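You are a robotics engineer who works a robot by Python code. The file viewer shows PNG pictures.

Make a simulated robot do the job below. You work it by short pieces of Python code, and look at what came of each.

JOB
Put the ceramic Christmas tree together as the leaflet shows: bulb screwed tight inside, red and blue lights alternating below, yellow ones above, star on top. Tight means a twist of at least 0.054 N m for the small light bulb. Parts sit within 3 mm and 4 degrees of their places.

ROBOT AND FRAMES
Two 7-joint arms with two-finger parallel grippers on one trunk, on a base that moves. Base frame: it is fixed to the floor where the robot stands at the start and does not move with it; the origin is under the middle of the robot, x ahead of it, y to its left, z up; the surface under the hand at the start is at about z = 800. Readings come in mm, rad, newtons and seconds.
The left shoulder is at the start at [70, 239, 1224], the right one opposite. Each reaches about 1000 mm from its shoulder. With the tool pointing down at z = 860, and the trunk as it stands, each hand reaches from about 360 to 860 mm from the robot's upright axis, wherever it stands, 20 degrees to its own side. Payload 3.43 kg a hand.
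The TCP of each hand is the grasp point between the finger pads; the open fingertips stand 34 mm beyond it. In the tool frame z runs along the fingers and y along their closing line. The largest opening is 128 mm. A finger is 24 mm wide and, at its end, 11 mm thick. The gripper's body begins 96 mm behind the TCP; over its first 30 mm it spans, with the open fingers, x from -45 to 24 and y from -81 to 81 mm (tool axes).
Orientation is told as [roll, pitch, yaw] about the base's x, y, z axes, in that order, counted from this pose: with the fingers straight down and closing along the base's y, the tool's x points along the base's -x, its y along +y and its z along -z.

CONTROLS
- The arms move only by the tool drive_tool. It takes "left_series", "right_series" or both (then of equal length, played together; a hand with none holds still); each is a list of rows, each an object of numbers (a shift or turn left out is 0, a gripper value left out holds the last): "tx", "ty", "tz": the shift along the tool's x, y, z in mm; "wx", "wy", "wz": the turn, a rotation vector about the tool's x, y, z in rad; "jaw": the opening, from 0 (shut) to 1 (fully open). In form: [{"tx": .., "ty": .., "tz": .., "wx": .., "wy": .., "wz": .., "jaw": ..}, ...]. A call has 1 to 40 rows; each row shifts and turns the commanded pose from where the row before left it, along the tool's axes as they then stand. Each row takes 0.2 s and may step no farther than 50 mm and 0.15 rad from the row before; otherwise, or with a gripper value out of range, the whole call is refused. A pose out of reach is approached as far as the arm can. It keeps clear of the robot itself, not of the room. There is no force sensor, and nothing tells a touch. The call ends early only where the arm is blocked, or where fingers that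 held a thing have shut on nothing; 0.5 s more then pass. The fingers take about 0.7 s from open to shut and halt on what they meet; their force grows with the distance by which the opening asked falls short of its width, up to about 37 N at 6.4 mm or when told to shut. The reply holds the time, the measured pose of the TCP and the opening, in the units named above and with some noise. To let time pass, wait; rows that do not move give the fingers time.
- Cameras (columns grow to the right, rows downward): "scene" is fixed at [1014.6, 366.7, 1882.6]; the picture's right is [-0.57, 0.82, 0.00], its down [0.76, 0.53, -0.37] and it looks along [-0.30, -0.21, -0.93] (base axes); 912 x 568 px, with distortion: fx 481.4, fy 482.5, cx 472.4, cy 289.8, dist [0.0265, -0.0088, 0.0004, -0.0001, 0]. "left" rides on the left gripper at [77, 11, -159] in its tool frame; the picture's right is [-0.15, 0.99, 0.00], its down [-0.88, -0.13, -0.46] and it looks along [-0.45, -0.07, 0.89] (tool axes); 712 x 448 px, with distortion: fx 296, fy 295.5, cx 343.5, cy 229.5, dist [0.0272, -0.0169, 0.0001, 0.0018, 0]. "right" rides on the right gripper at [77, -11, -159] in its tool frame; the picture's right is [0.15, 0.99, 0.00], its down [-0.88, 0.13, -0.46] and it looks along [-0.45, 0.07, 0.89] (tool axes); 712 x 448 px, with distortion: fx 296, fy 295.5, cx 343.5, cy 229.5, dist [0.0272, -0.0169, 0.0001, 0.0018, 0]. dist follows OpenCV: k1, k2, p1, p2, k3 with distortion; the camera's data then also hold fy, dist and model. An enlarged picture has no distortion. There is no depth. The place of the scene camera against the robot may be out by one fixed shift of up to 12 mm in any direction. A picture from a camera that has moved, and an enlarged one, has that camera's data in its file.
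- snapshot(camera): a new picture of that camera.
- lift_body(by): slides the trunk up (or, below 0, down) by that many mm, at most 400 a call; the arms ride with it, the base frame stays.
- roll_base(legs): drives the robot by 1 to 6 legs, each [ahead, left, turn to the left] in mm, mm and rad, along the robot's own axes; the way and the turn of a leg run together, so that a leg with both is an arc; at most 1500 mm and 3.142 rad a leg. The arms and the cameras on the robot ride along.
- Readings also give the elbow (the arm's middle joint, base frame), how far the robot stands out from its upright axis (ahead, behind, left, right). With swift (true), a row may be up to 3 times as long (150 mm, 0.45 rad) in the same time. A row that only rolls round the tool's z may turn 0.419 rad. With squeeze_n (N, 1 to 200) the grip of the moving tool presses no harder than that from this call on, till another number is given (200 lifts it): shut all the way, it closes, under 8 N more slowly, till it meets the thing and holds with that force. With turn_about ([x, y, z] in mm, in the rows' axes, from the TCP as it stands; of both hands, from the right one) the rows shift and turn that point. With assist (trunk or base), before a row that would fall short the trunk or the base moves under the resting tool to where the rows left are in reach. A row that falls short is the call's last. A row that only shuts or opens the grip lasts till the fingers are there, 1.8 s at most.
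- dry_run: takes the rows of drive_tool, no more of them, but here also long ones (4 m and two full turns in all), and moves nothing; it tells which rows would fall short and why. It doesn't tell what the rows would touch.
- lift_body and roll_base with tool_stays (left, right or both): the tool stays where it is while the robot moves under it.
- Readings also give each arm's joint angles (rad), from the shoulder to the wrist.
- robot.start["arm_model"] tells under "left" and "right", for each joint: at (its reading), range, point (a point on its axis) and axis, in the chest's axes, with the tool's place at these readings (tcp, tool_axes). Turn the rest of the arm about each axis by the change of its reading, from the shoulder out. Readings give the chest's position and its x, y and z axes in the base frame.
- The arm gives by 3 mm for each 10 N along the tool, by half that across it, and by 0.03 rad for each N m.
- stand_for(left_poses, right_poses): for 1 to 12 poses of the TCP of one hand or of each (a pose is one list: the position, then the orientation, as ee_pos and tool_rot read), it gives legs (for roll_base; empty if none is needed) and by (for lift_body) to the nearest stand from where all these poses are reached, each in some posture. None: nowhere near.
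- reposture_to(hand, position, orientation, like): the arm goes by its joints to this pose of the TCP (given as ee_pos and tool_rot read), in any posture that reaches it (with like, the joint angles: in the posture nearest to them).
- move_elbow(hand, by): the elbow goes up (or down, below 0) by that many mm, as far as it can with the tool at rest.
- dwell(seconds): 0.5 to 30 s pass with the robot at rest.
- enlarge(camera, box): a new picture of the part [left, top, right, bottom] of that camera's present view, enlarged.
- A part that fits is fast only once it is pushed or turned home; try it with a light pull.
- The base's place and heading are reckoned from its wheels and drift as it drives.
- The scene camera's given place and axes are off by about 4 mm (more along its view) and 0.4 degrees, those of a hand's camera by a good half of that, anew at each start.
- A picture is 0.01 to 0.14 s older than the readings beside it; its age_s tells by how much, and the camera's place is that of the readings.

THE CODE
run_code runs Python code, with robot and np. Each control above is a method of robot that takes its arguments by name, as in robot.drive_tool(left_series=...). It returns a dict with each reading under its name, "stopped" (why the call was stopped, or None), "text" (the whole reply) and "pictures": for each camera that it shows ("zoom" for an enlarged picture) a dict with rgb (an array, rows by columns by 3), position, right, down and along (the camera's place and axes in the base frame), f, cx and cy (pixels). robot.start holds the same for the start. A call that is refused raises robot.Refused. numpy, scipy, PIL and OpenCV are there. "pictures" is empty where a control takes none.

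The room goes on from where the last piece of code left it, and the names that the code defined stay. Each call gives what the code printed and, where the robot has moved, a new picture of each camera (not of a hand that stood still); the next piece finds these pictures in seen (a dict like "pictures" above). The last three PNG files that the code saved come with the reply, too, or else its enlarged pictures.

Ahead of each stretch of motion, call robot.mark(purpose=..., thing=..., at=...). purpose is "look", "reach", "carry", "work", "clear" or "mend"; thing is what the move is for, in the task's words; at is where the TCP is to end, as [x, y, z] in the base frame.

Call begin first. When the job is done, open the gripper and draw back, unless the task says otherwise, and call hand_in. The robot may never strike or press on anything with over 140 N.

Request:
begin()

```text
The code runs in /workdir/runs/start0.
time: 0.0
left_ee_pos: [495.7, 162.9, 1133.1]
left_tool_rot: [0.0, 0.001, -0.001]
left_opening: 128.1
left_joint angles: [1.531, 0.621, -1.084, 2.08, -1.365, 1.99, -1.648]
left_elbow: [437.1, 463.9, 1225.0]
right_ee_pos: [500.0, -153.2, 1073.0]
right_tool_rot: [-0.001, 0.001, 0.002]
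right_opening: 127.8
right_joint angles: [1.529, 0.646, -1.265, 2.11, -1.456, 1.827, -1.667]
right_elbow: [433.5, -472.2, 1216.8]
trunk travel left (down, up): [-704.0, 236.0]
robot x, y, heading: [1.0, -0.6, 0.001]
stands out: [545.0, 299.0, 547.0, 550.0]
chest position: [4.4, -0.9, 1226.9]
chest axes: [[1.0, 0.0, -0.0042], [0.0, 1.0, 0.0], [0.0042, 0.0, 1.0]]
at 0 s; pictures: scene, right, left
```

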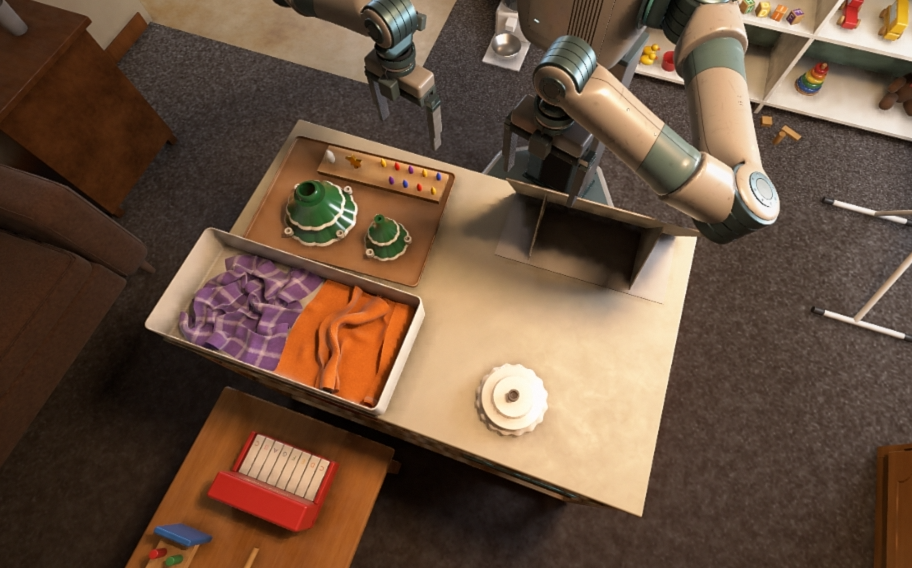

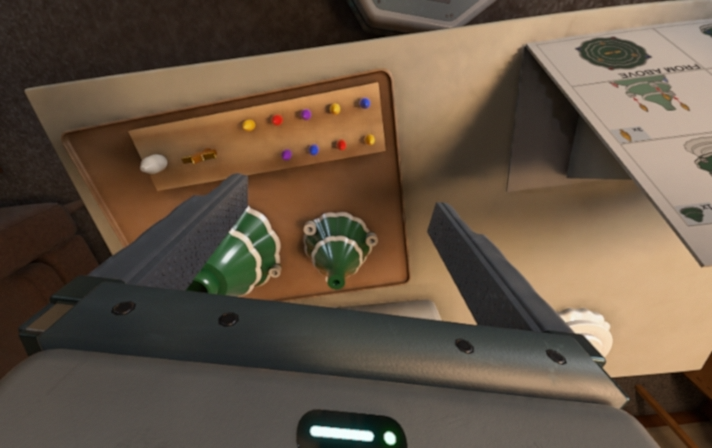

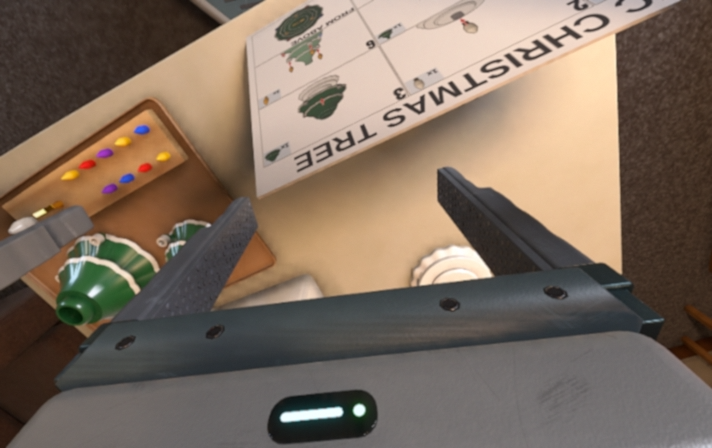

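```python
import numpy as np, cv2
from PIL import Image
print(robot.start.keys())
print(robot.start['text'])
print(robot.start['arm_model'])
for k,v in robot.start['pictures'].items():
    print(k,{a:b for a,b in v.items() if a!='rgb'})
r=robot.enlarge(camera='left',box=[230,0,700,220])
print(r['text'])
z=r['pictures']['zoom']; print({a:b for a,b in z.items() if a!='rgb'}, z['rgb'].shape)
Image.fromarray(z['rgb'][::-1,::-1]).save('a.png')
r=robot.enlarge(camera='scene',box=[270,130,460,270]); Image.fromarray(r['pictures']['zoom']['rgb']).save('b.png')
r=robot.enlarge(camera='right',box=[110,70,420,310]); Image.fromarray(r['pictures']['zoom']['rgb']).save('c.png')
```

```text
dict_keys(['stopped', 'text', 'time', 'left_ee_pos', 'left_tool_rot', 'left_opening', 'left_joint angles', 'left_elbow', 'right_ee_pos', 'right_tool_rot', 'right_opening', 'right_joint angles', 'right_elbow', 'trunk travel left (down, up)', 'robot x, y, heading', 'stands out', 'chest position', 'chest axes', 'pictures', 'arm_model'])
time: 0.0
left_ee_pos: [495.7, 162.9, 1133.1]
left_tool_rot: [0.0, 0.001, -0.001]
left_opening: 128.1
left_joint angles: [1.531, 0.621, -1.084, 2.08, -1.365, 1.99, -1.648]
left_elbow: [437.1, 463.9, 1225.0]
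right_ee_pos: [500.0, -153.2, 1073.0]
right_tool_rot: [-0.001, 0.001, 0.002]
right_opening: 127.8
right_joint angles: [1.529, 0.646, -1.265, 2.11, -1.456, 1.827, -1.667]
right_elbow: [433.5, -472.2, 1216.8]
trunk travel left (down, up): [-704.0, 236.0]
robot x, y, heading: [1.0, -0.6, 0.001]
stands out: [545.0, 299.0, 547.0, 550.0]
chest position: [4.4, -0.9, 1226.9]
chest axes: [[1.0, 0.0, -0.0042], [0.0, 1.0, 0.0], [0.0042, 0.0, 1.0]]
{'left': {'at': [1.53065, 0.62116, -1.08298, 2.07973, -1.36485, 1.98933, -1.64794], 'range': [[-1.15192, 2.96706], [-0.40143, 2.56563], [-2.56563, 2.56563], [0.03491, 2.51327], [-2.86234, 2.86234], [-2.00713, 2.00713], [-3.00197, 3.00197]], 'point': [[64.9, 163.3, -3.4], [64.9, 239.4, -3.4], [169.3, 314.2, -7.1], [430.3, 465.3, -1.2], [469.2, 372.4, 49.0], [484.6, 163.9, 142.2], [485.0, 163.9, 87.2]], 'axis': [[0.0, -1.0, 0.0], [0.0359, 0.0, 0.9994], [-0.8126, -0.582, 0.0292], [0.2409, -0.3811, -0.8926], [-0.0674, 0.9109, -0.4071], [0.997, 0.077, 0.0071], [-0.0071, 0.0002, 1.0]], 'slides': [False, False, False, False, False, False, False], 'tcp': [486.3, 163.9, -93.8], 'tool_axes': [[-1.0, 0.0001, -0.0071], [0.0001, 1.0, -0.0002], [0.0071, -0.0002, -1.0]]}, 'right': {'at': [1.52908, 0.64647, -1.26484, 2.11098, -1.45595, 1.82806, -1.66766], 'range': [[-1.15192, 2.96706], [-0.40143, 2.56563], [-2.56563, 2.56563], [0.03491, 2.51327], [-2.86234, 2.86234], [-2.00713, 2.00713], [-3.00197, 3.00197]], 'point': [[64.9, -163.3, -3.4], [64.9, -239.4, -3.4], [167.4, -316.9, -7.2], [425.7, -472.7, -7.0], [467.7, -373.1, 24.3], [488.7, -152.8, 82.7], [489.1, -152.8, 27.7]], 'axis': [[0.0, -1.0, 0.0], [-0.0374, 0.0, -0.9993], [0.7976, -0.6024, -0.0299], [-0.1456, -0.2404, 0.9597], [0.0918, 0.9626, 0.255], [-0.9953, 0.0969, -0.0073], [0.0073, 0.0, -1.0]],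 'slides': [False, False, False, False, False, False, False], 'tcp': [490.5, -152.8, -153.3], 'tool_axes': [[-1.0, 0.0002, -0.0073], [0.0002, 1.0, 0.0], [0.0073, 0.0, -1.0]]}}
scene {'position': array([1014.6,  366.7, 1882.6]), 'right': array([-0.5737,  0.8191,  0.    ]), 'down': array([ 0.7616,  0.5334, -0.3681]), 'along': array([-0.3015, -0.2111, -0.9298]), 'f': 481.4, 'cx': 472.4, 'cy': 289.8, 'fy': 482.5, 'dist': array([ 0.0265, -0.0088,  0.0004, -0.0001,  0.    ]), 'model': 'radial', 'age_s': 0.063}
right {'position': array([ 422.1, -166.2, 1233.3]), 'right': array([-1.457e-01,  9.894e-01, -7.000e-04]), 'down': array([0.8809, 0.1301, 0.4553]), 'along': array([ 0.4505,  0.0657, -0.8903]), 'f': 296.0, 'cx': 343.5, 'cy': 229.5, 'fy': 295.5, 'dist': array([ 0.0272, -0.0169,  0.0001,  0.0018,  0.    ]), 'model': 'radial', 'age_s': 0.024}
left {'position': array([ 421. ,  175.3, 1293.4]), 'right': array([0.1469, 0.9891, 0.0014]), 'down': array([ 0.8809, -0.1314,  0.4547]), 'along': array([ 0.45  , -0.0656, -0.8906]), 'f': 296.0, 'cx': 343.5, 'cy': 229.5, 'fy': 295.5, 'dist': array([ 0.0272, -0.0169,  0.0001,  0.0018,  0.    ]), 'model': 'radial', 'age_s': 0.051}
1.50 times; it has an f, cx and cy of its own
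{'position': array([ 421. ,  175.3, 1293.4]), 'right': array([0.1469, 0.9891, 0.0014]), 'down': array([ 0.8809, -0.1314,  0.4547]), 'along': array([ 0.45  , -0.0656, -0.8906]), 'f': 445.2, 'cx': 170.3, 'cy': 358.9, 'age_s': 0.051} (449, 712, 3)
at 0 s; pictures: a.png, b.png, c.png
```

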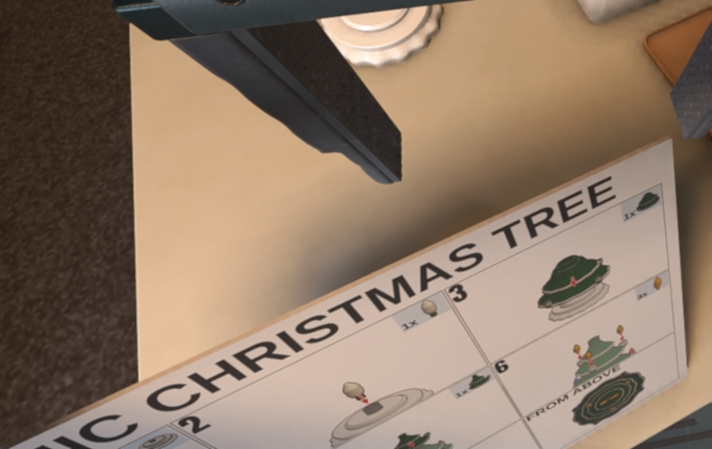

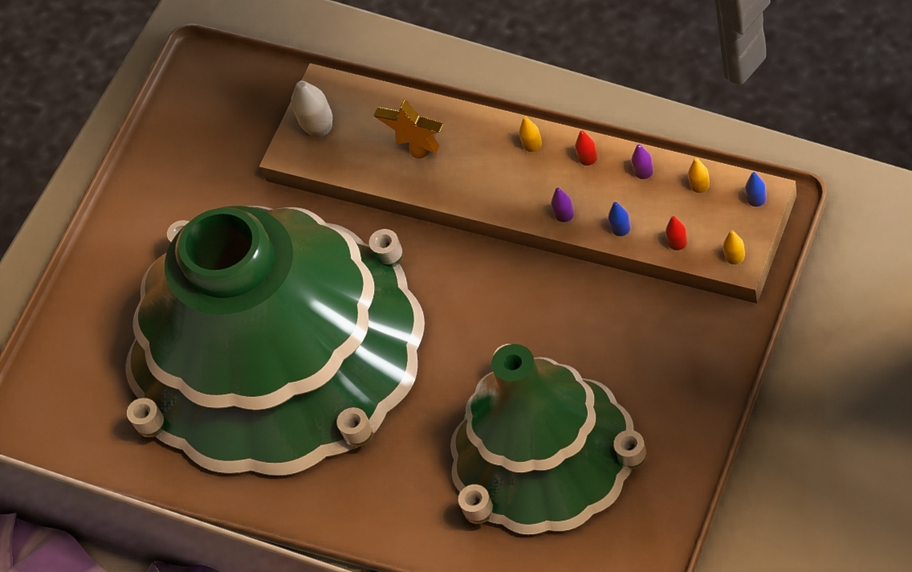

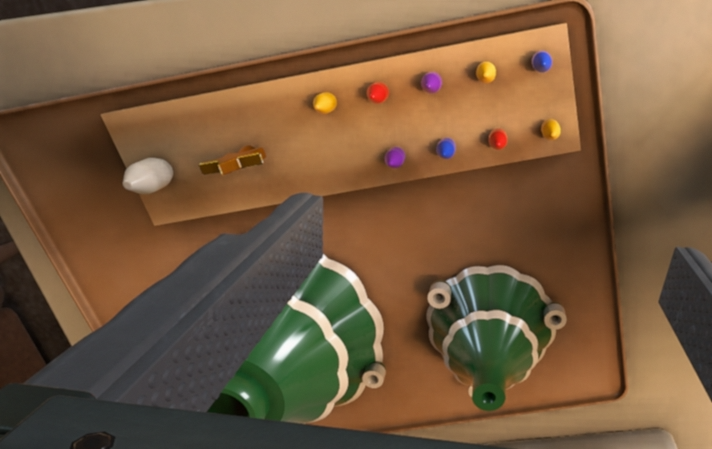

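```python
from scipy.spatial.transform import Rotation as Rot
def ray(c,u,v):
    fx=c['f']; fy=c.get('fy',fx)
    if 'dist' in c and c['dist'] is not None:
        K=np.array([[fx,0,c['cx']],[0,fy,c['cy']],[0,0,1.]])
        p=cv2.undistortPoints(np.array([[[u,v]]],float),K,np.array(c['dist'],float))[0,0]
    else: p=[(u-c['cx'])/fx,(v-c['cy'])/fy]
    d=p[0]*np.array(c['right'])+p[1]*np.array(c['down'])+np.array(c['along'])
    return np.array(c['position'],float),d/np.linalg.norm(d)
def onz(c,u,v,z):
    o,d=ray(c,u,v); return o+d*(z-o[2])/d[2]
def proj(c,P):
    P=np.atleast_2d(P)-np.array(c['position'])
    x=P@np.array(c['right']);y=P@np.array(c['down']);z=P@np.array(c['along'])
    x=x/z;y=y/z
    if 'dist' in c and c['dist'] is not None:
        k1,k2,p1,p2,k3=c['dist'];r2=x*x+y*y;k=1+k1*r2+k2*r2*r2
        x,y=x*k+2*p1*x*y+p2*(r2+2*x*x),y*k+p1*(r2+2*y*y)+2*p2*x*y
    return np.stack([x*c['f']+c['cx'],y*c.get('fy',c['f'])+c['cy']],1).squeeze()
def tri(*obs):
    A=np.zeros((3,3));b=np.zeros(3);R=[]
    for c,u,v in obs:
        o,d=ray(c,u,v);M=np.eye(3)-np.outer(d,d);A+=M;b+=M@o;R.append((o,M))
    p=np.linalg.solve(A,b)
    return p,[round(float(np.linalg.norm(M@(p-o))),2) for o,M in R]
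def zoom(cam,box,name=None,flip=False):
    z=robot.enlarge(camera=cam,box=[float(b) for b in box])['pictures']['zoom']
    if name: Image.fromarray(z['rgb'][::-1,::-1] if flip else z['rgb']).save(name)
    return z
np.set_printoptions(precision=2,suppress=True,linewidth=150)
S0=robot.start['pictures']
print(tri((S0['scene'],508,180),(S0['left'],257,197),(S0['right'],703,266)))
print(tri((S0['left'],247,39),(S0['right'],527,44)))
print('table corner',tri((S0['scene'],300,120),(S0['right'],26,88)))
for p in [(300,120),(697,232),(642,517),(512,396),(310,190),(379,219),(331,157)]:
    print(p,onz(S0['scene'],*p,800))
zoom('left',[245,0,385,170],'a.png',True)
zoom('left',[370,0,520,100],'b.png',True)
zoom('right',[560,20,712,150],'c.png',True)
```

```text
(array([ 502.67,   96.1 , 1056.32]), [7.23, 7.26, 3.92])
(array([354.35,  49.9 , 803.15]), [0.11, 0.11])
table corner (array([ 501.49, -609.36,  759.49]), [7.19, 7.19])
(300, 120) [ 522.9  -565.07  800.  ]
(697, 232) [209.85 495.51 800.  ]
(642, 517) [870.73 685.25 800.  ]
(512, 396) [820.43 338.19 800.  ]
(310, 190) [ 677.77 -389.29  800.  ]
(379, 219) [ 641.35 -186.99  800.  ]
(331, 157) [ 567.24 -413.1   800.  ]
at 0 s; pictures: a.png, b.png, c.png
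```

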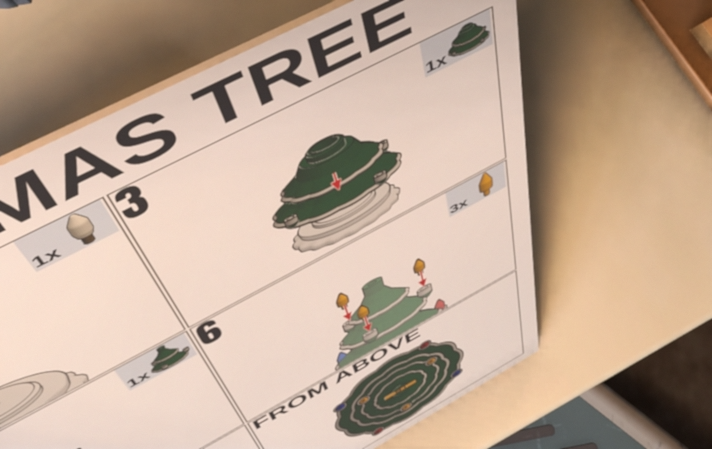

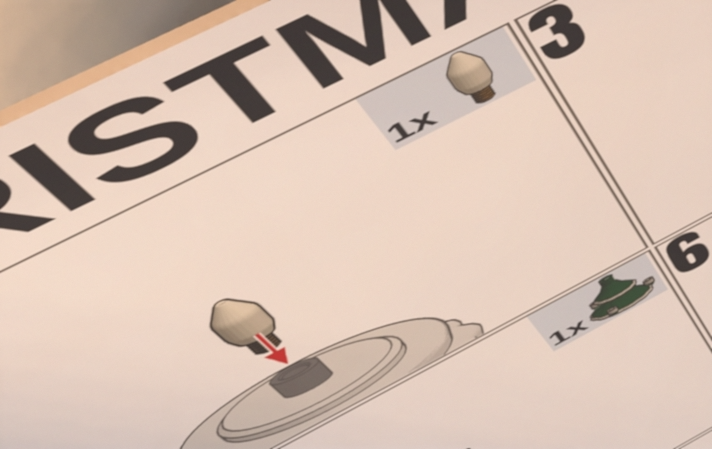

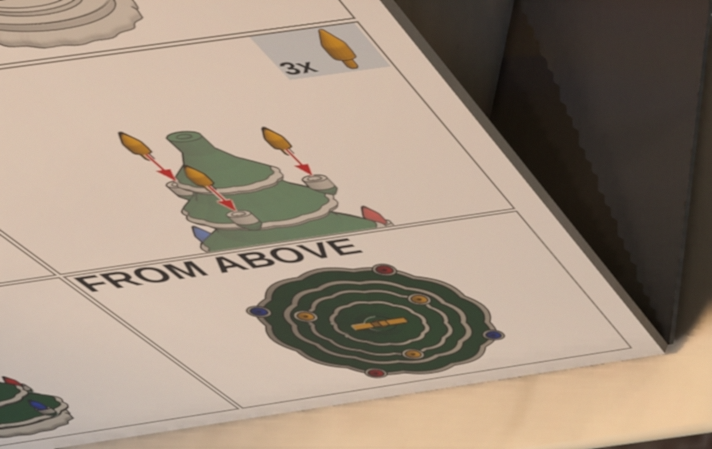

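```python
def zoomP(cam,P,mag=6,name=None,c=None,flip=False):
    if c is None: c=robot.snapshot(camera=cam)['pictures'][cam]
    u,v=proj(c,P);H,W=c['rgb'].shape[:2];w=W/mag/2;h=H/mag/2
    u=np.clip(u,w,W-w);v=np.clip(v,h,H-h)
    return zoom(cam,[u-w,v-h,u+w,v+h],name,flip)
def tiles(cam,box,mag=4):
    W,H=(912,568) if cam=='scene' else (712,448)
    w=W/mag;h=H/mag;T=[]
    nx=int(np.ceil((box[2]-box[0]-w)/(w*0.85)))+1;ny=int(np.ceil((box[3]-box[1]-h)/(h*0.85)))+1
    for x in np.linspace(box[0],box[2]-w,max(nx,1)):
        for y in np.linspace(box[1],box[3]-h,max(ny,1)):
            T.append(zoom(cam,[x,y,x+w,y+h]))
    return T
def rect(T,O,ex,ey,w,h,s):
    X,Y=np.meshgrid(np.arange(int(w*s))/s,np.arange(int(h*s))/s)
    P=O+X[...,None]*ex+Y[...,None]*ey
    out=np.zeros(X.shape+(3,),np.uint8)
    for c in T:
        uv=proj(c,P.reshape(-1,3)).reshape(X.shape+(2,)).astype(np.float32)
        H,W=c['rgb'].shape[:2]
        m=(uv[...,0]>=0)&(uv[...,0]<=W-1)&(uv[...,1]>=0)&(uv[...,1]<=H-1)
        im=cv2.remap(np.ascontiguousarray(c['rgb']),uv[...,0],uv[...,1],cv2.INTER_LINEAR)
        out[m]=im[m]
    return out
z1=zoom('left',[200,160,318,234],'a.png'); z2=zoom('right',[594,225,712,299],'b.png'); z3=zoom('scene',[485,160,715,310],'c.png')
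```

```text
at 0 s; pictures: a.png, b.png, c.png
```

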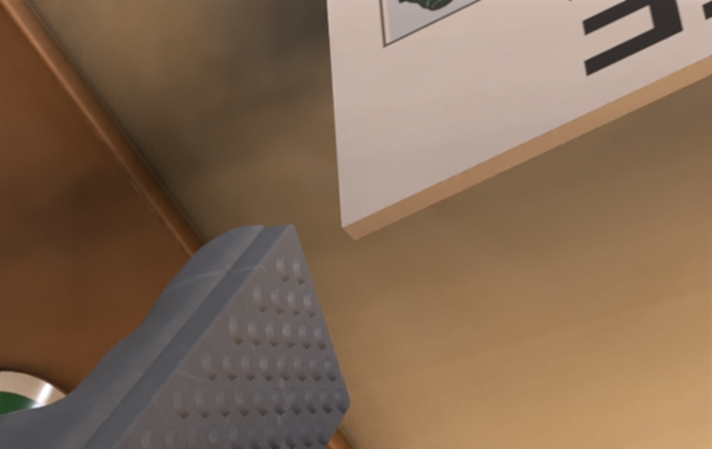

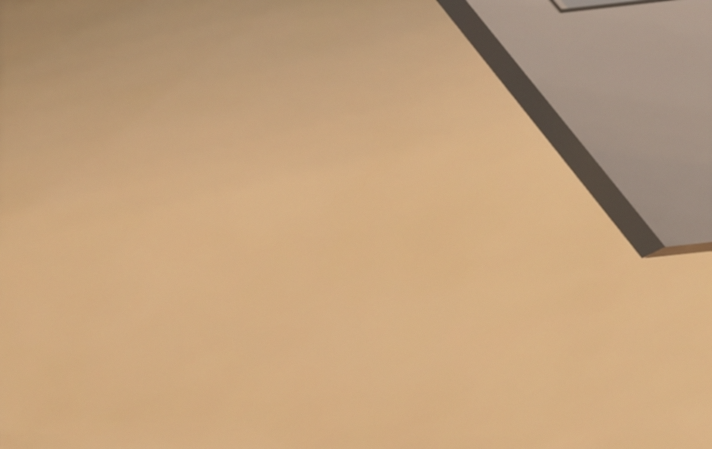

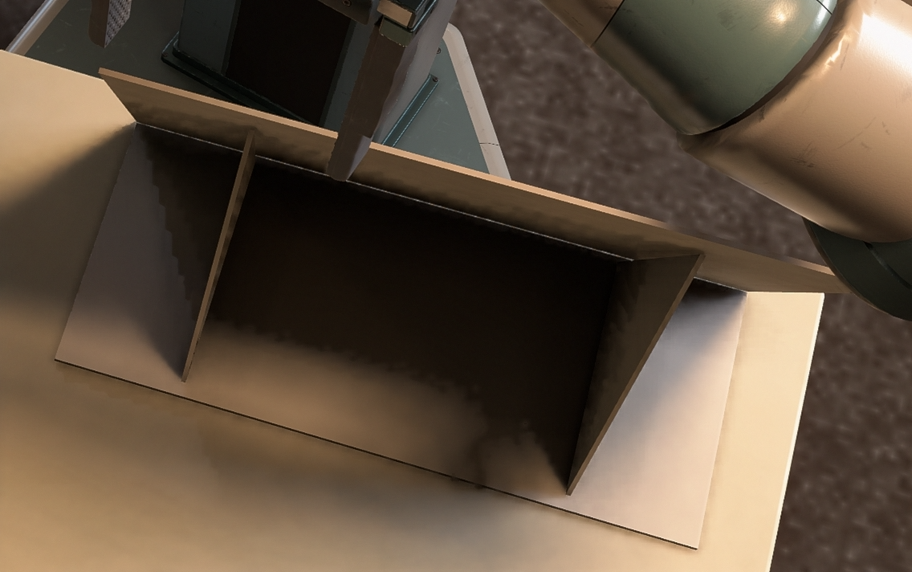

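```python
TR,e=tri((z1,343,228),(z2,665,247));print(TR,e)
print(proj(z3,TR), tri((z1,343,228),(z2,665,247),(z3,103,68)))
BR=np.array([354.35,49.9,803.15]); print(proj(z3,BR))
for p in [(137,122),(55,360),(697,548),(746,292)]: print(onz(z3,*p,801))
ey=(BR-TR);h=np.linalg.norm(ey);ey/=h
ex=np.cross(ey,[0,0,1.]);ex/=np.linalg.norm(ex)
if ex[1]>0: ex=-ex
print(h,ex,ey)
TL=tiles('left',[240,0,712,200]); TRr=tiles('right',[520,0,712,270])
Image.fromarray(rect(TL,TR-ex*430,ex,ey,440,h+5,2.5)).save('a.png')
Image.fromarray(rect(TRr,TR-ex*230,ex,ey,240,h+5,4)).save('b.png')
LEAF=(TR,ex,ey,h)
```

```text
[ 498.27   92.13 1064.06] [1.08, 1.08]
[105.51  44.12] (array([ 501.88,   94.6 , 1058.56]), [5.13, 3.72, 5.68])
[143.79  96.37]
[373.06  56.83 801.  ]
[555.41 112.06 801.  ]
[433.14 513.34 801.  ]
[252.31 458.09 801.  ]
300.94673210063905 [ 0.28 -0.96 -0.  ] [-0.48 -0.14 -0.87]
at 0 s; pictures: a.png, b.png
```

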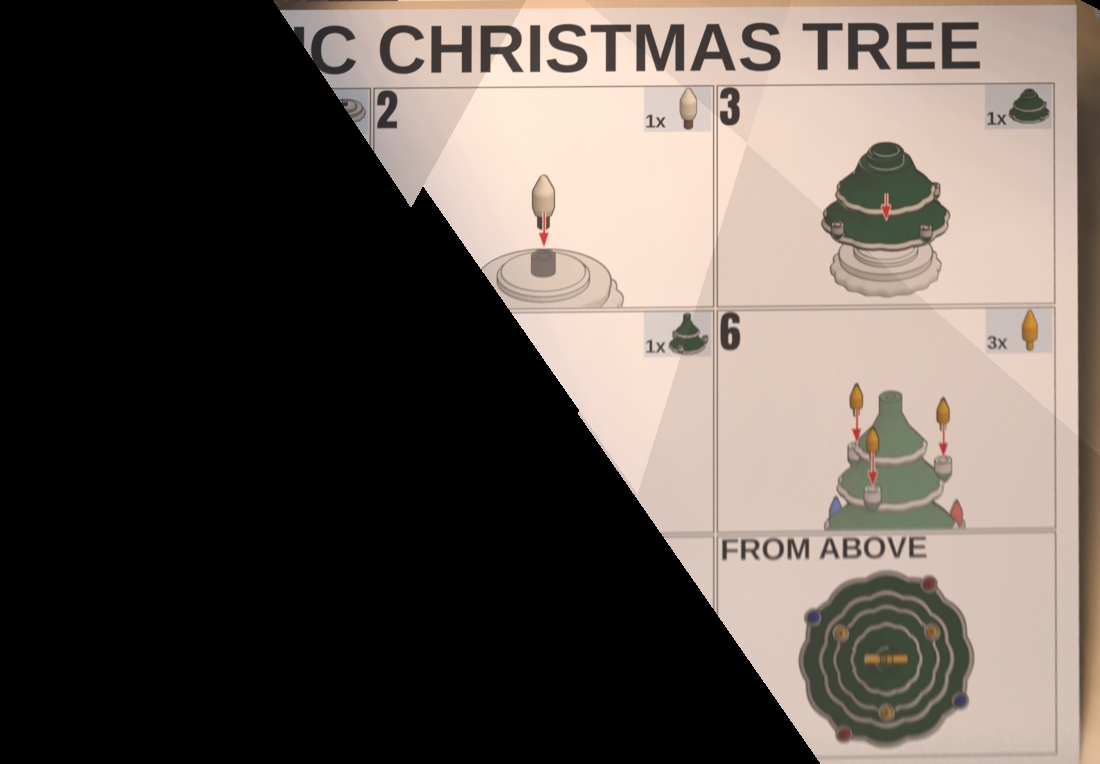

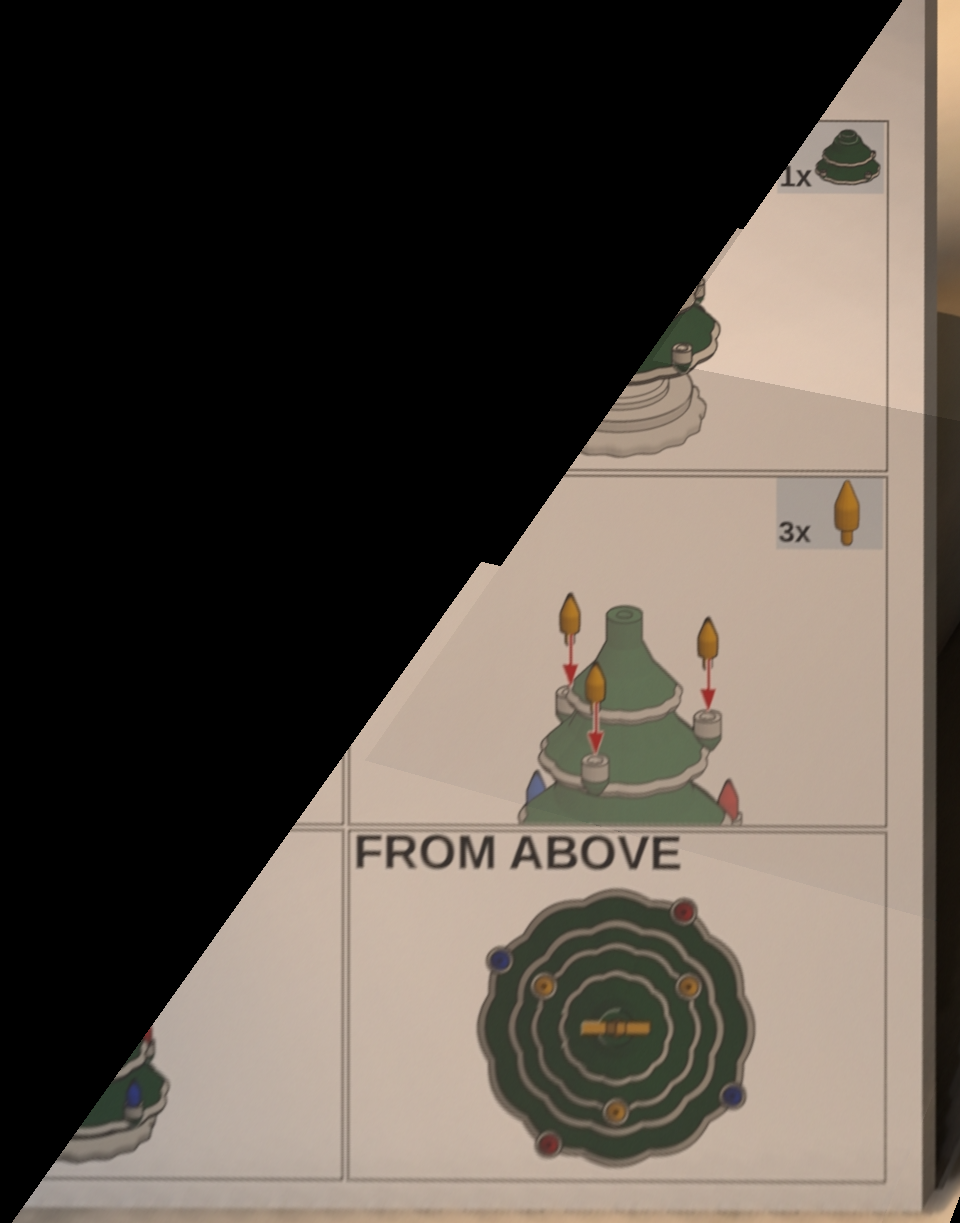

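```python
zb=zoom('scene',[436,350,588,445],'a.png')
zr=zoom('right',[320,0,540,138],'b.png')
zs=zoom('scene',[440,60,700,222],'c.png')
```

```text
at 0 s; pictures: a.png, b.png, c.png
```

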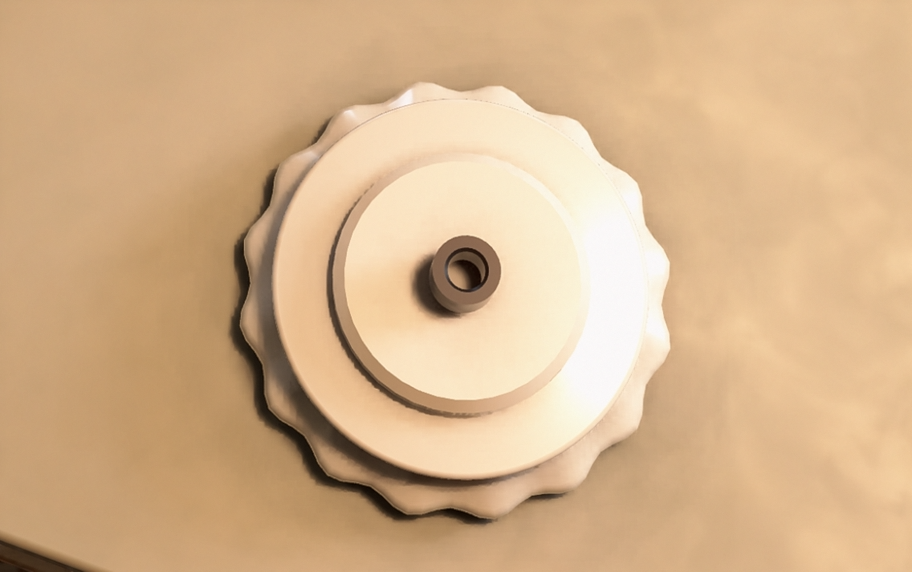

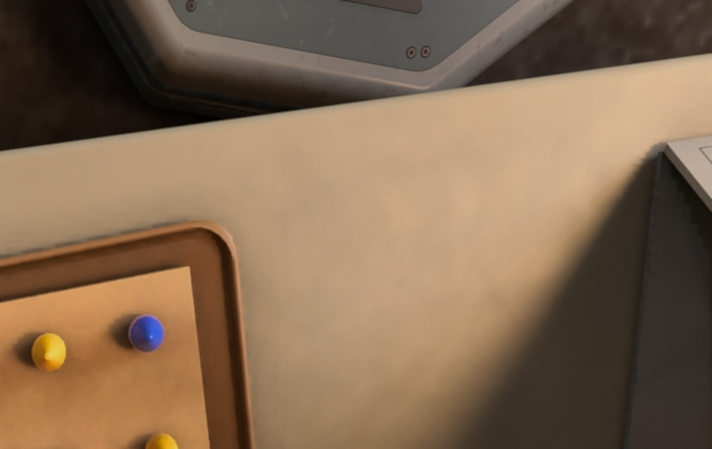

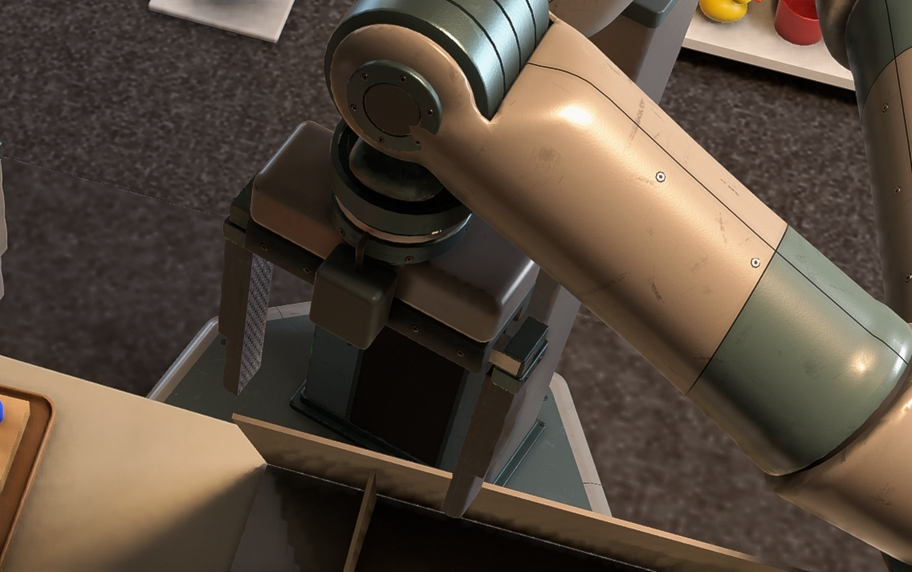

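```python
for zz in (150,200,250,300):
    print(zz,[onz(zr,*p,zz)[:2] for p in [(175,62),(432,92),(130,0),(545,0)]],[onz(zs,*p,zz)[:2] for p in [(212,318),(558,374),(148,397),(611,515)]])
E1=onz(zr,0,151,800);E2=onz(zr,712,55,800);print(E1,E2)
tv=(E2-E1)/np.linalg.norm(E2-E1);tu=np.array([tv[1],-tv[0],0]);print(tu,E1@tu,np.degrees(np.arctan2(tu[1],tu[0])))
zA=zoom('scene',[305,130,457,225],'a.png'); zB=zoom('right',[125,110,243,184],'b.png'); zC=zoom('right',[238,85,388,179],'c.png')
```

```text
150 [array([ 256.16, -100.19]), array([243.95, 141.65]), array([ 216.74, -149.15]), array([162.3 , 220.87])] [array([-150.15, -300.8 ]), array([-323.57,   91.5 ]), array([  -8.8 , -299.68]), array([-185.64,  240.97])]
200 [array([ 263.82, -103.24]), array([252.17, 127.45]), array([ 226.22, -149.93]), array([174.29, 203.01])] [array([-116.54, -281.54]), array([-284.95,   99.44]), array([  20.73, -280.45]), array([-151.01,  244.6 ])]
250 [array([ 271.48, -106.29]), array([260.39, 113.24]), array([ 235.69, -150.72]), array([186.28, 185.14])] [array([ -82.93, -262.27]), array([-246.33,  107.39]), array([  50.27, -261.22]), array([-116.37,  248.23])]
300 [array([ 279.14, -109.33]), array([268.62,  99.03]), array([ 245.17, -151.51]), array([198.27, 167.28])] [array([ -49.31, -243.01]), array([-207.72,  115.33]), array([  79.8 , -241.99]), array([-81.73, 251.86])]
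[ 393.08 -200.64  800.  ] [324.86  55.35 800.  ]
[0.97 0.26 0.  ] 328.158729604641 14.922479480682798
at 0 s; pictures: a.png, b.png, c.png
```

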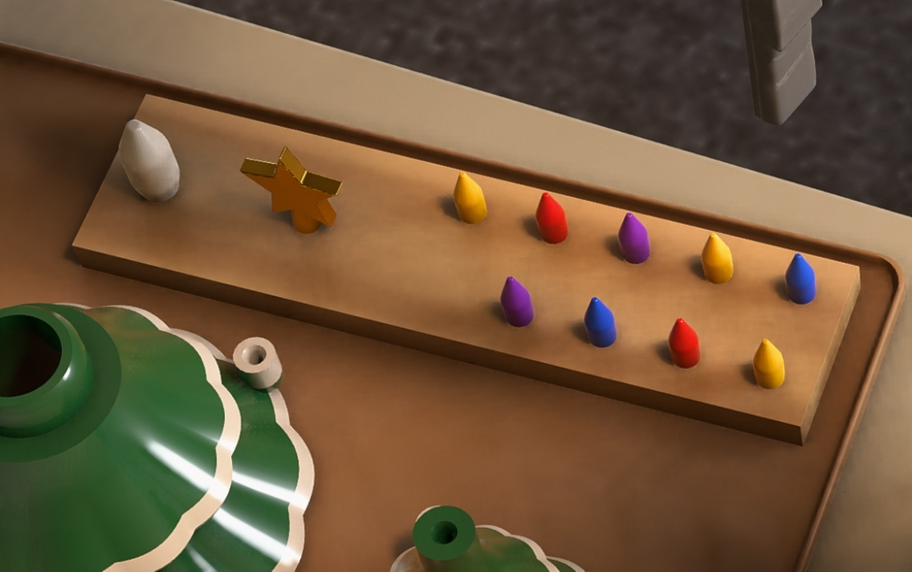

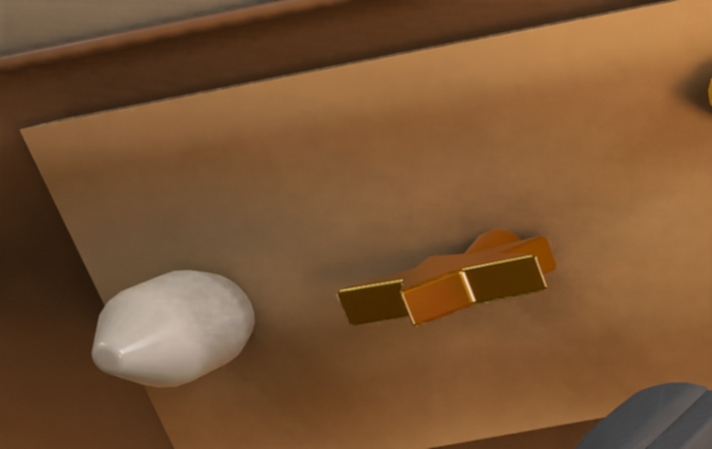

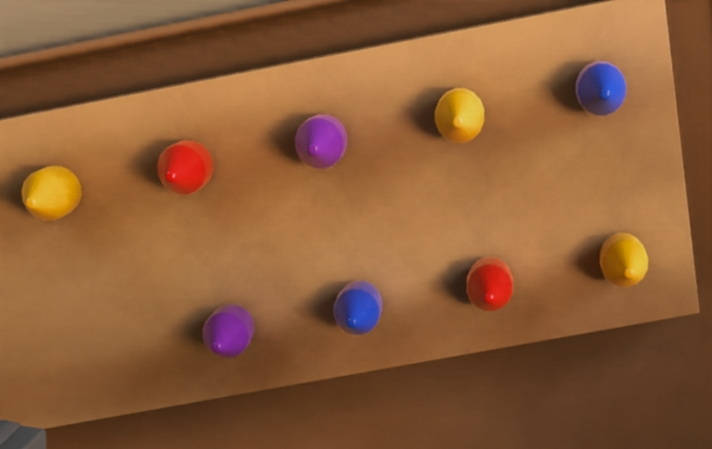

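```python
zD=zoom('left',[0,110,200,236],'a.png'); zE=zoom('left',[40,205,240,331],'b.png'); zF=zoom('scene',[268,165,428,265],'c.png')
zG=zoom('right',[255,205,395,293]); zH=zoom('right',[175,215,305,297])
```

```text
at 0 s; pictures: a.png, b.png, c.png
```

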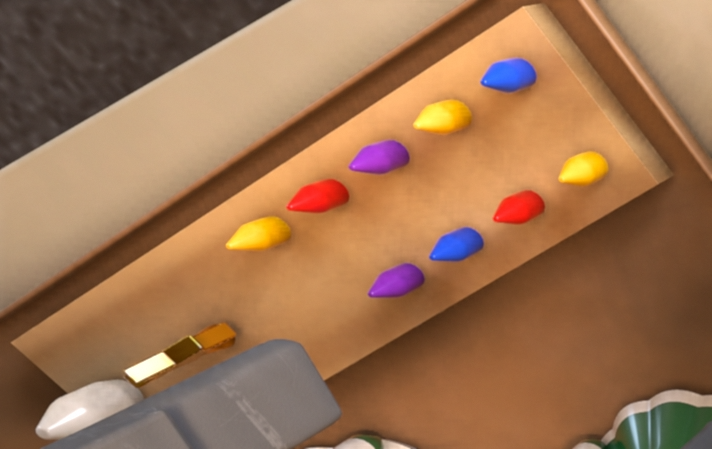

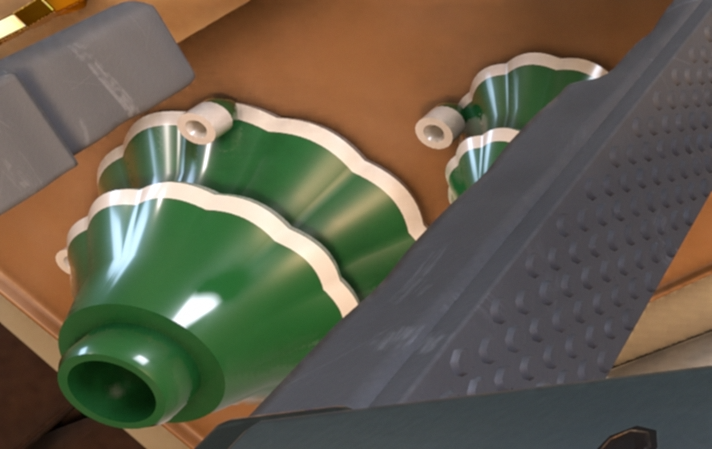

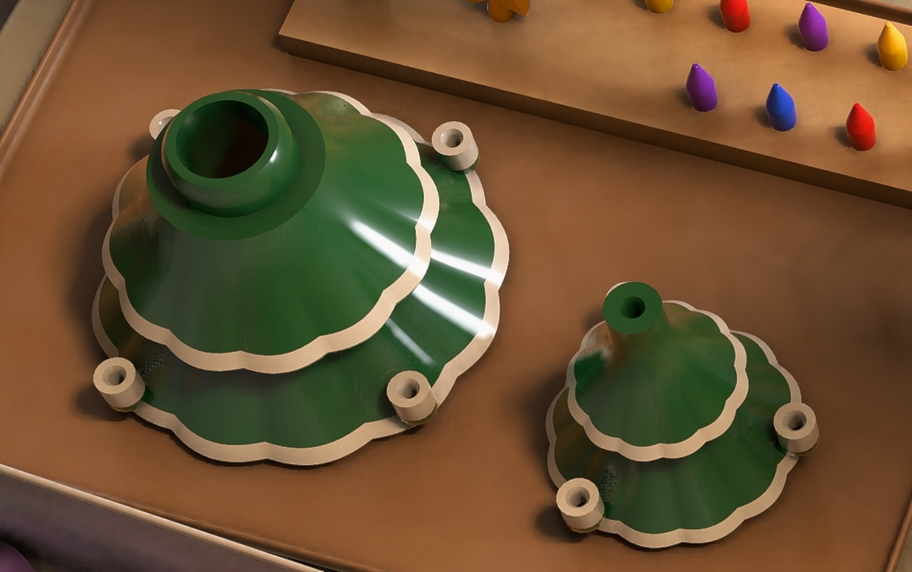

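```python
tipsL={'Y1':(228,246),'R1':(290,207),'P1':(351,166),'Y2':(416,124),'B1':(483,81),'P2':(371,294),'B2':(432,257),'R2':(496,219),'Y3':(561,180)}
tipsR={'Y1':(30,203),'R1':(170,176),'P1':(313,149),'Y2':(459,123),'B1':(607,96),'P2':(217,349),'B2':(353,326),'R2':(491,302),'Y3':(631,277)}
tipsS={'Y1':(463,174),'R1':(546,195),'P1':(629,215),'Y2':(714,236),'B1':(799,256),'P2':(510,279),'B2':(595,300),'R2':(680,321),'Y3':(766,341)}
L0={};SC=[]
for k in tipsL:
    p,e=tri((zD,*tipsL[k]),(zC,*tipsR[k]));L0[k]=p;print(k,p,e,proj(zA,p)-tipsS[k]);SC.append((p,zA,tipsS[k]))
p,e=tri((zD,41,430),(zB,106,355));L0['bulb']=p;print('bulb',p,e,proj(zA,p)-(133,127));SC.append((p,zA,(133,127)))
p,e=tri((zD,12,343),(zB,21,129));print('rack',p,e,proj(zA,p)-(147,94));SC.append((p,zA,(147,94)))
p,e=tri((zD,657,183),(zC,699,312));print('rack',p,e,proj(zA,p)-(802,427));SC.append((p,zA,(802,427)))
Image.fromarray(zG['rgb']).save('a.png');Image.fromarray(zH['rgb']).save('b.png')
zI=zoom('left',[395,225,515,300]);zJ=zoom('right',[530,295,650,370]);Image.fromarray(np.vstack([zI['rgb'],zJ['rgb']])).save('c.png')
```

```text
Y1 [ 495.93 -282.55  840.19] [0.03, 0.03] [  3.61 -36.22]
R1 [ 483.66 -245.98  839.58] [0.03, 0.03] [  4.28 -35.57]
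P1 [ 470.94 -208.9   840.94] [0.34, 0.34] [  6.42 -36.76]
Y2 [ 458.68 -171.9   841.63] [0.67, 0.67] [  6.65 -37.21]
B1 [ 446.48 -135.16  842.46] [0.85, 0.85] [  6.93 -36.87]
P2 [ 527.19 -231.    840.14] [0.51, 0.51] [  4.52 -34.9 ]
B2 [ 514.78 -193.95  841.27] [0.75, 0.75] [  5.24 -35.68]
R2 [ 502.56 -157.15  841.77] [0.83, 0.83] [  6.09 -35.42]
Y3 [ 490.21 -120.59  842.89] [0.8, 0.8] [  6.18 -35.33]
bulb [ 564.6  -409.68  852.51] [0.09, 0.09] [  0.56 -38.91]
rack [ 530.51 -447.68  810.29] [0.85, 0.85] [ -0.82 -35.45]
rack [502.16 -95.72 815.12] [0.71, 0.71] [  4.81 -36.55]
at 0 s; pictures: a.png, b.png, c.png
```

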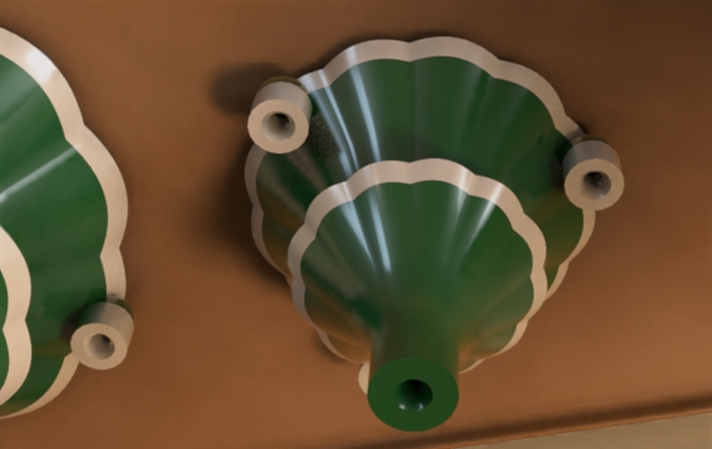

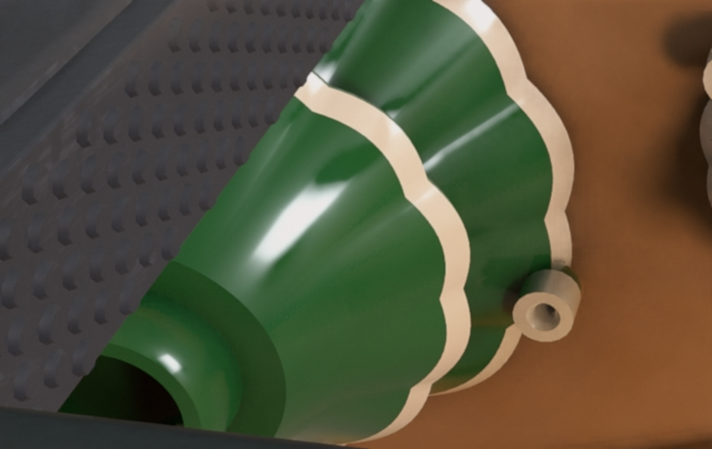

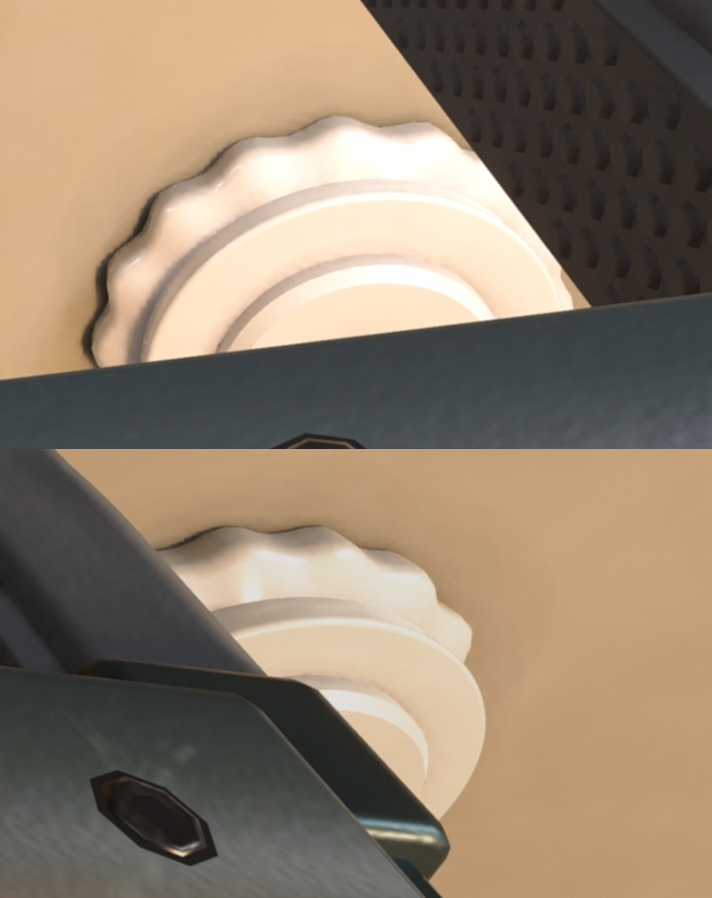

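```python
from scipy.optimize import least_squares
for i in range(4):
    r=robot.snapshot(camera='left'); c=r['pictures']['left']; print({k:v for k,v in r.items() if k not in('pictures',)}, c['position'],c['along']*1000)
def corr(c,x):
    R=Rot.from_rotvec(x[3:6]).as_matrix(); d=dict(c); d['position']=np.array(c['position'])+x[:3]
    for k in('right','down','along'): d[k]=R@np.array(c[k])
    return d
SC2=SC+[(TR,z3,(103,68)),(BR,z3,(137,119))]
def f(x): return np.concatenate([(proj(corr(c,x),p)-uv)/3 for p,c,uv in SC2]+[x[:3]/8,x[3:]/0.006])
xs=least_squares(f,np.zeros(6)).x;print(xs[:3],xs[3:]*1000,f(xs))
sF=corr(zF,xs);sb=corr(zb,xs)
print('upper top',tri((sF,632,307),(zG,414,395)))
print('upper s1',tri((sF,794,422),(zG,595,185)))
print('upper s2',tri((zE,434,133),(zG,278,126)))
print('lower s1',tri((sF,409,390),(zG,99,346)))
print('lower s2',tri((sF,452,138),(zE,197,128)))
print('lower top',tri((sF,222,139),(zE,112,390)))
```

```text
{'stopped': None, 'text': 'taken', 'taken': ''} [ 421.   175.3 1293.4] [ 450.   -65.6 -890.6]
{'stopped': None, 'text': 'taken', 'taken': ''} [ 421.   175.3 1293.4] [ 450.   -65.6 -890.6]
{'stopped': None, 'text': 'taken', 'taken': ''} [ 421.   175.3 1293.4] [ 450.   -65.6 -890.6]
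{'stopped': None, 'text': 'taken', 'taken': ''} [ 421.   175.3 1293.4] [ 450.   -65.6 -890.6]
[-1.92 -0.67  7.02] [-2.84  6.98 -1.  ] [-0.04  0.13  0.01  0.3   0.55 -0.12  0.45 -0.3   0.37 -0.22  0.14  0.36  0.21  0.07  0.32  0.12  0.18  0.12 -0.39 -0.64 -0.9   0.39 -0.35 -0.56
 -1.08  0.45  0.42 -0.11 -0.24 -0.08  0.88 -0.47  1.16 -0.17]
upper top (array([ 665.92, -139.79,  910.53]), [0.42, 0.42])
upper s1 (array([640.93, -88.72, 827.88]), [0.44, 0.44])
upper s2 (array([ 635.43, -187.73,  825.62]), [0.77, 0.77])
lower s1 (array([ 724.39, -237.18,  826.68]), [1.04, 1.04])
lower s2 (array([ 614.2 , -305.55,  825.34]), [0.42, 0.42])
lower top (array([ 703.05, -326.94,  914.89]), [0.48, 0.48])
at 0 s; pictures: none, as the robot has not moved
```

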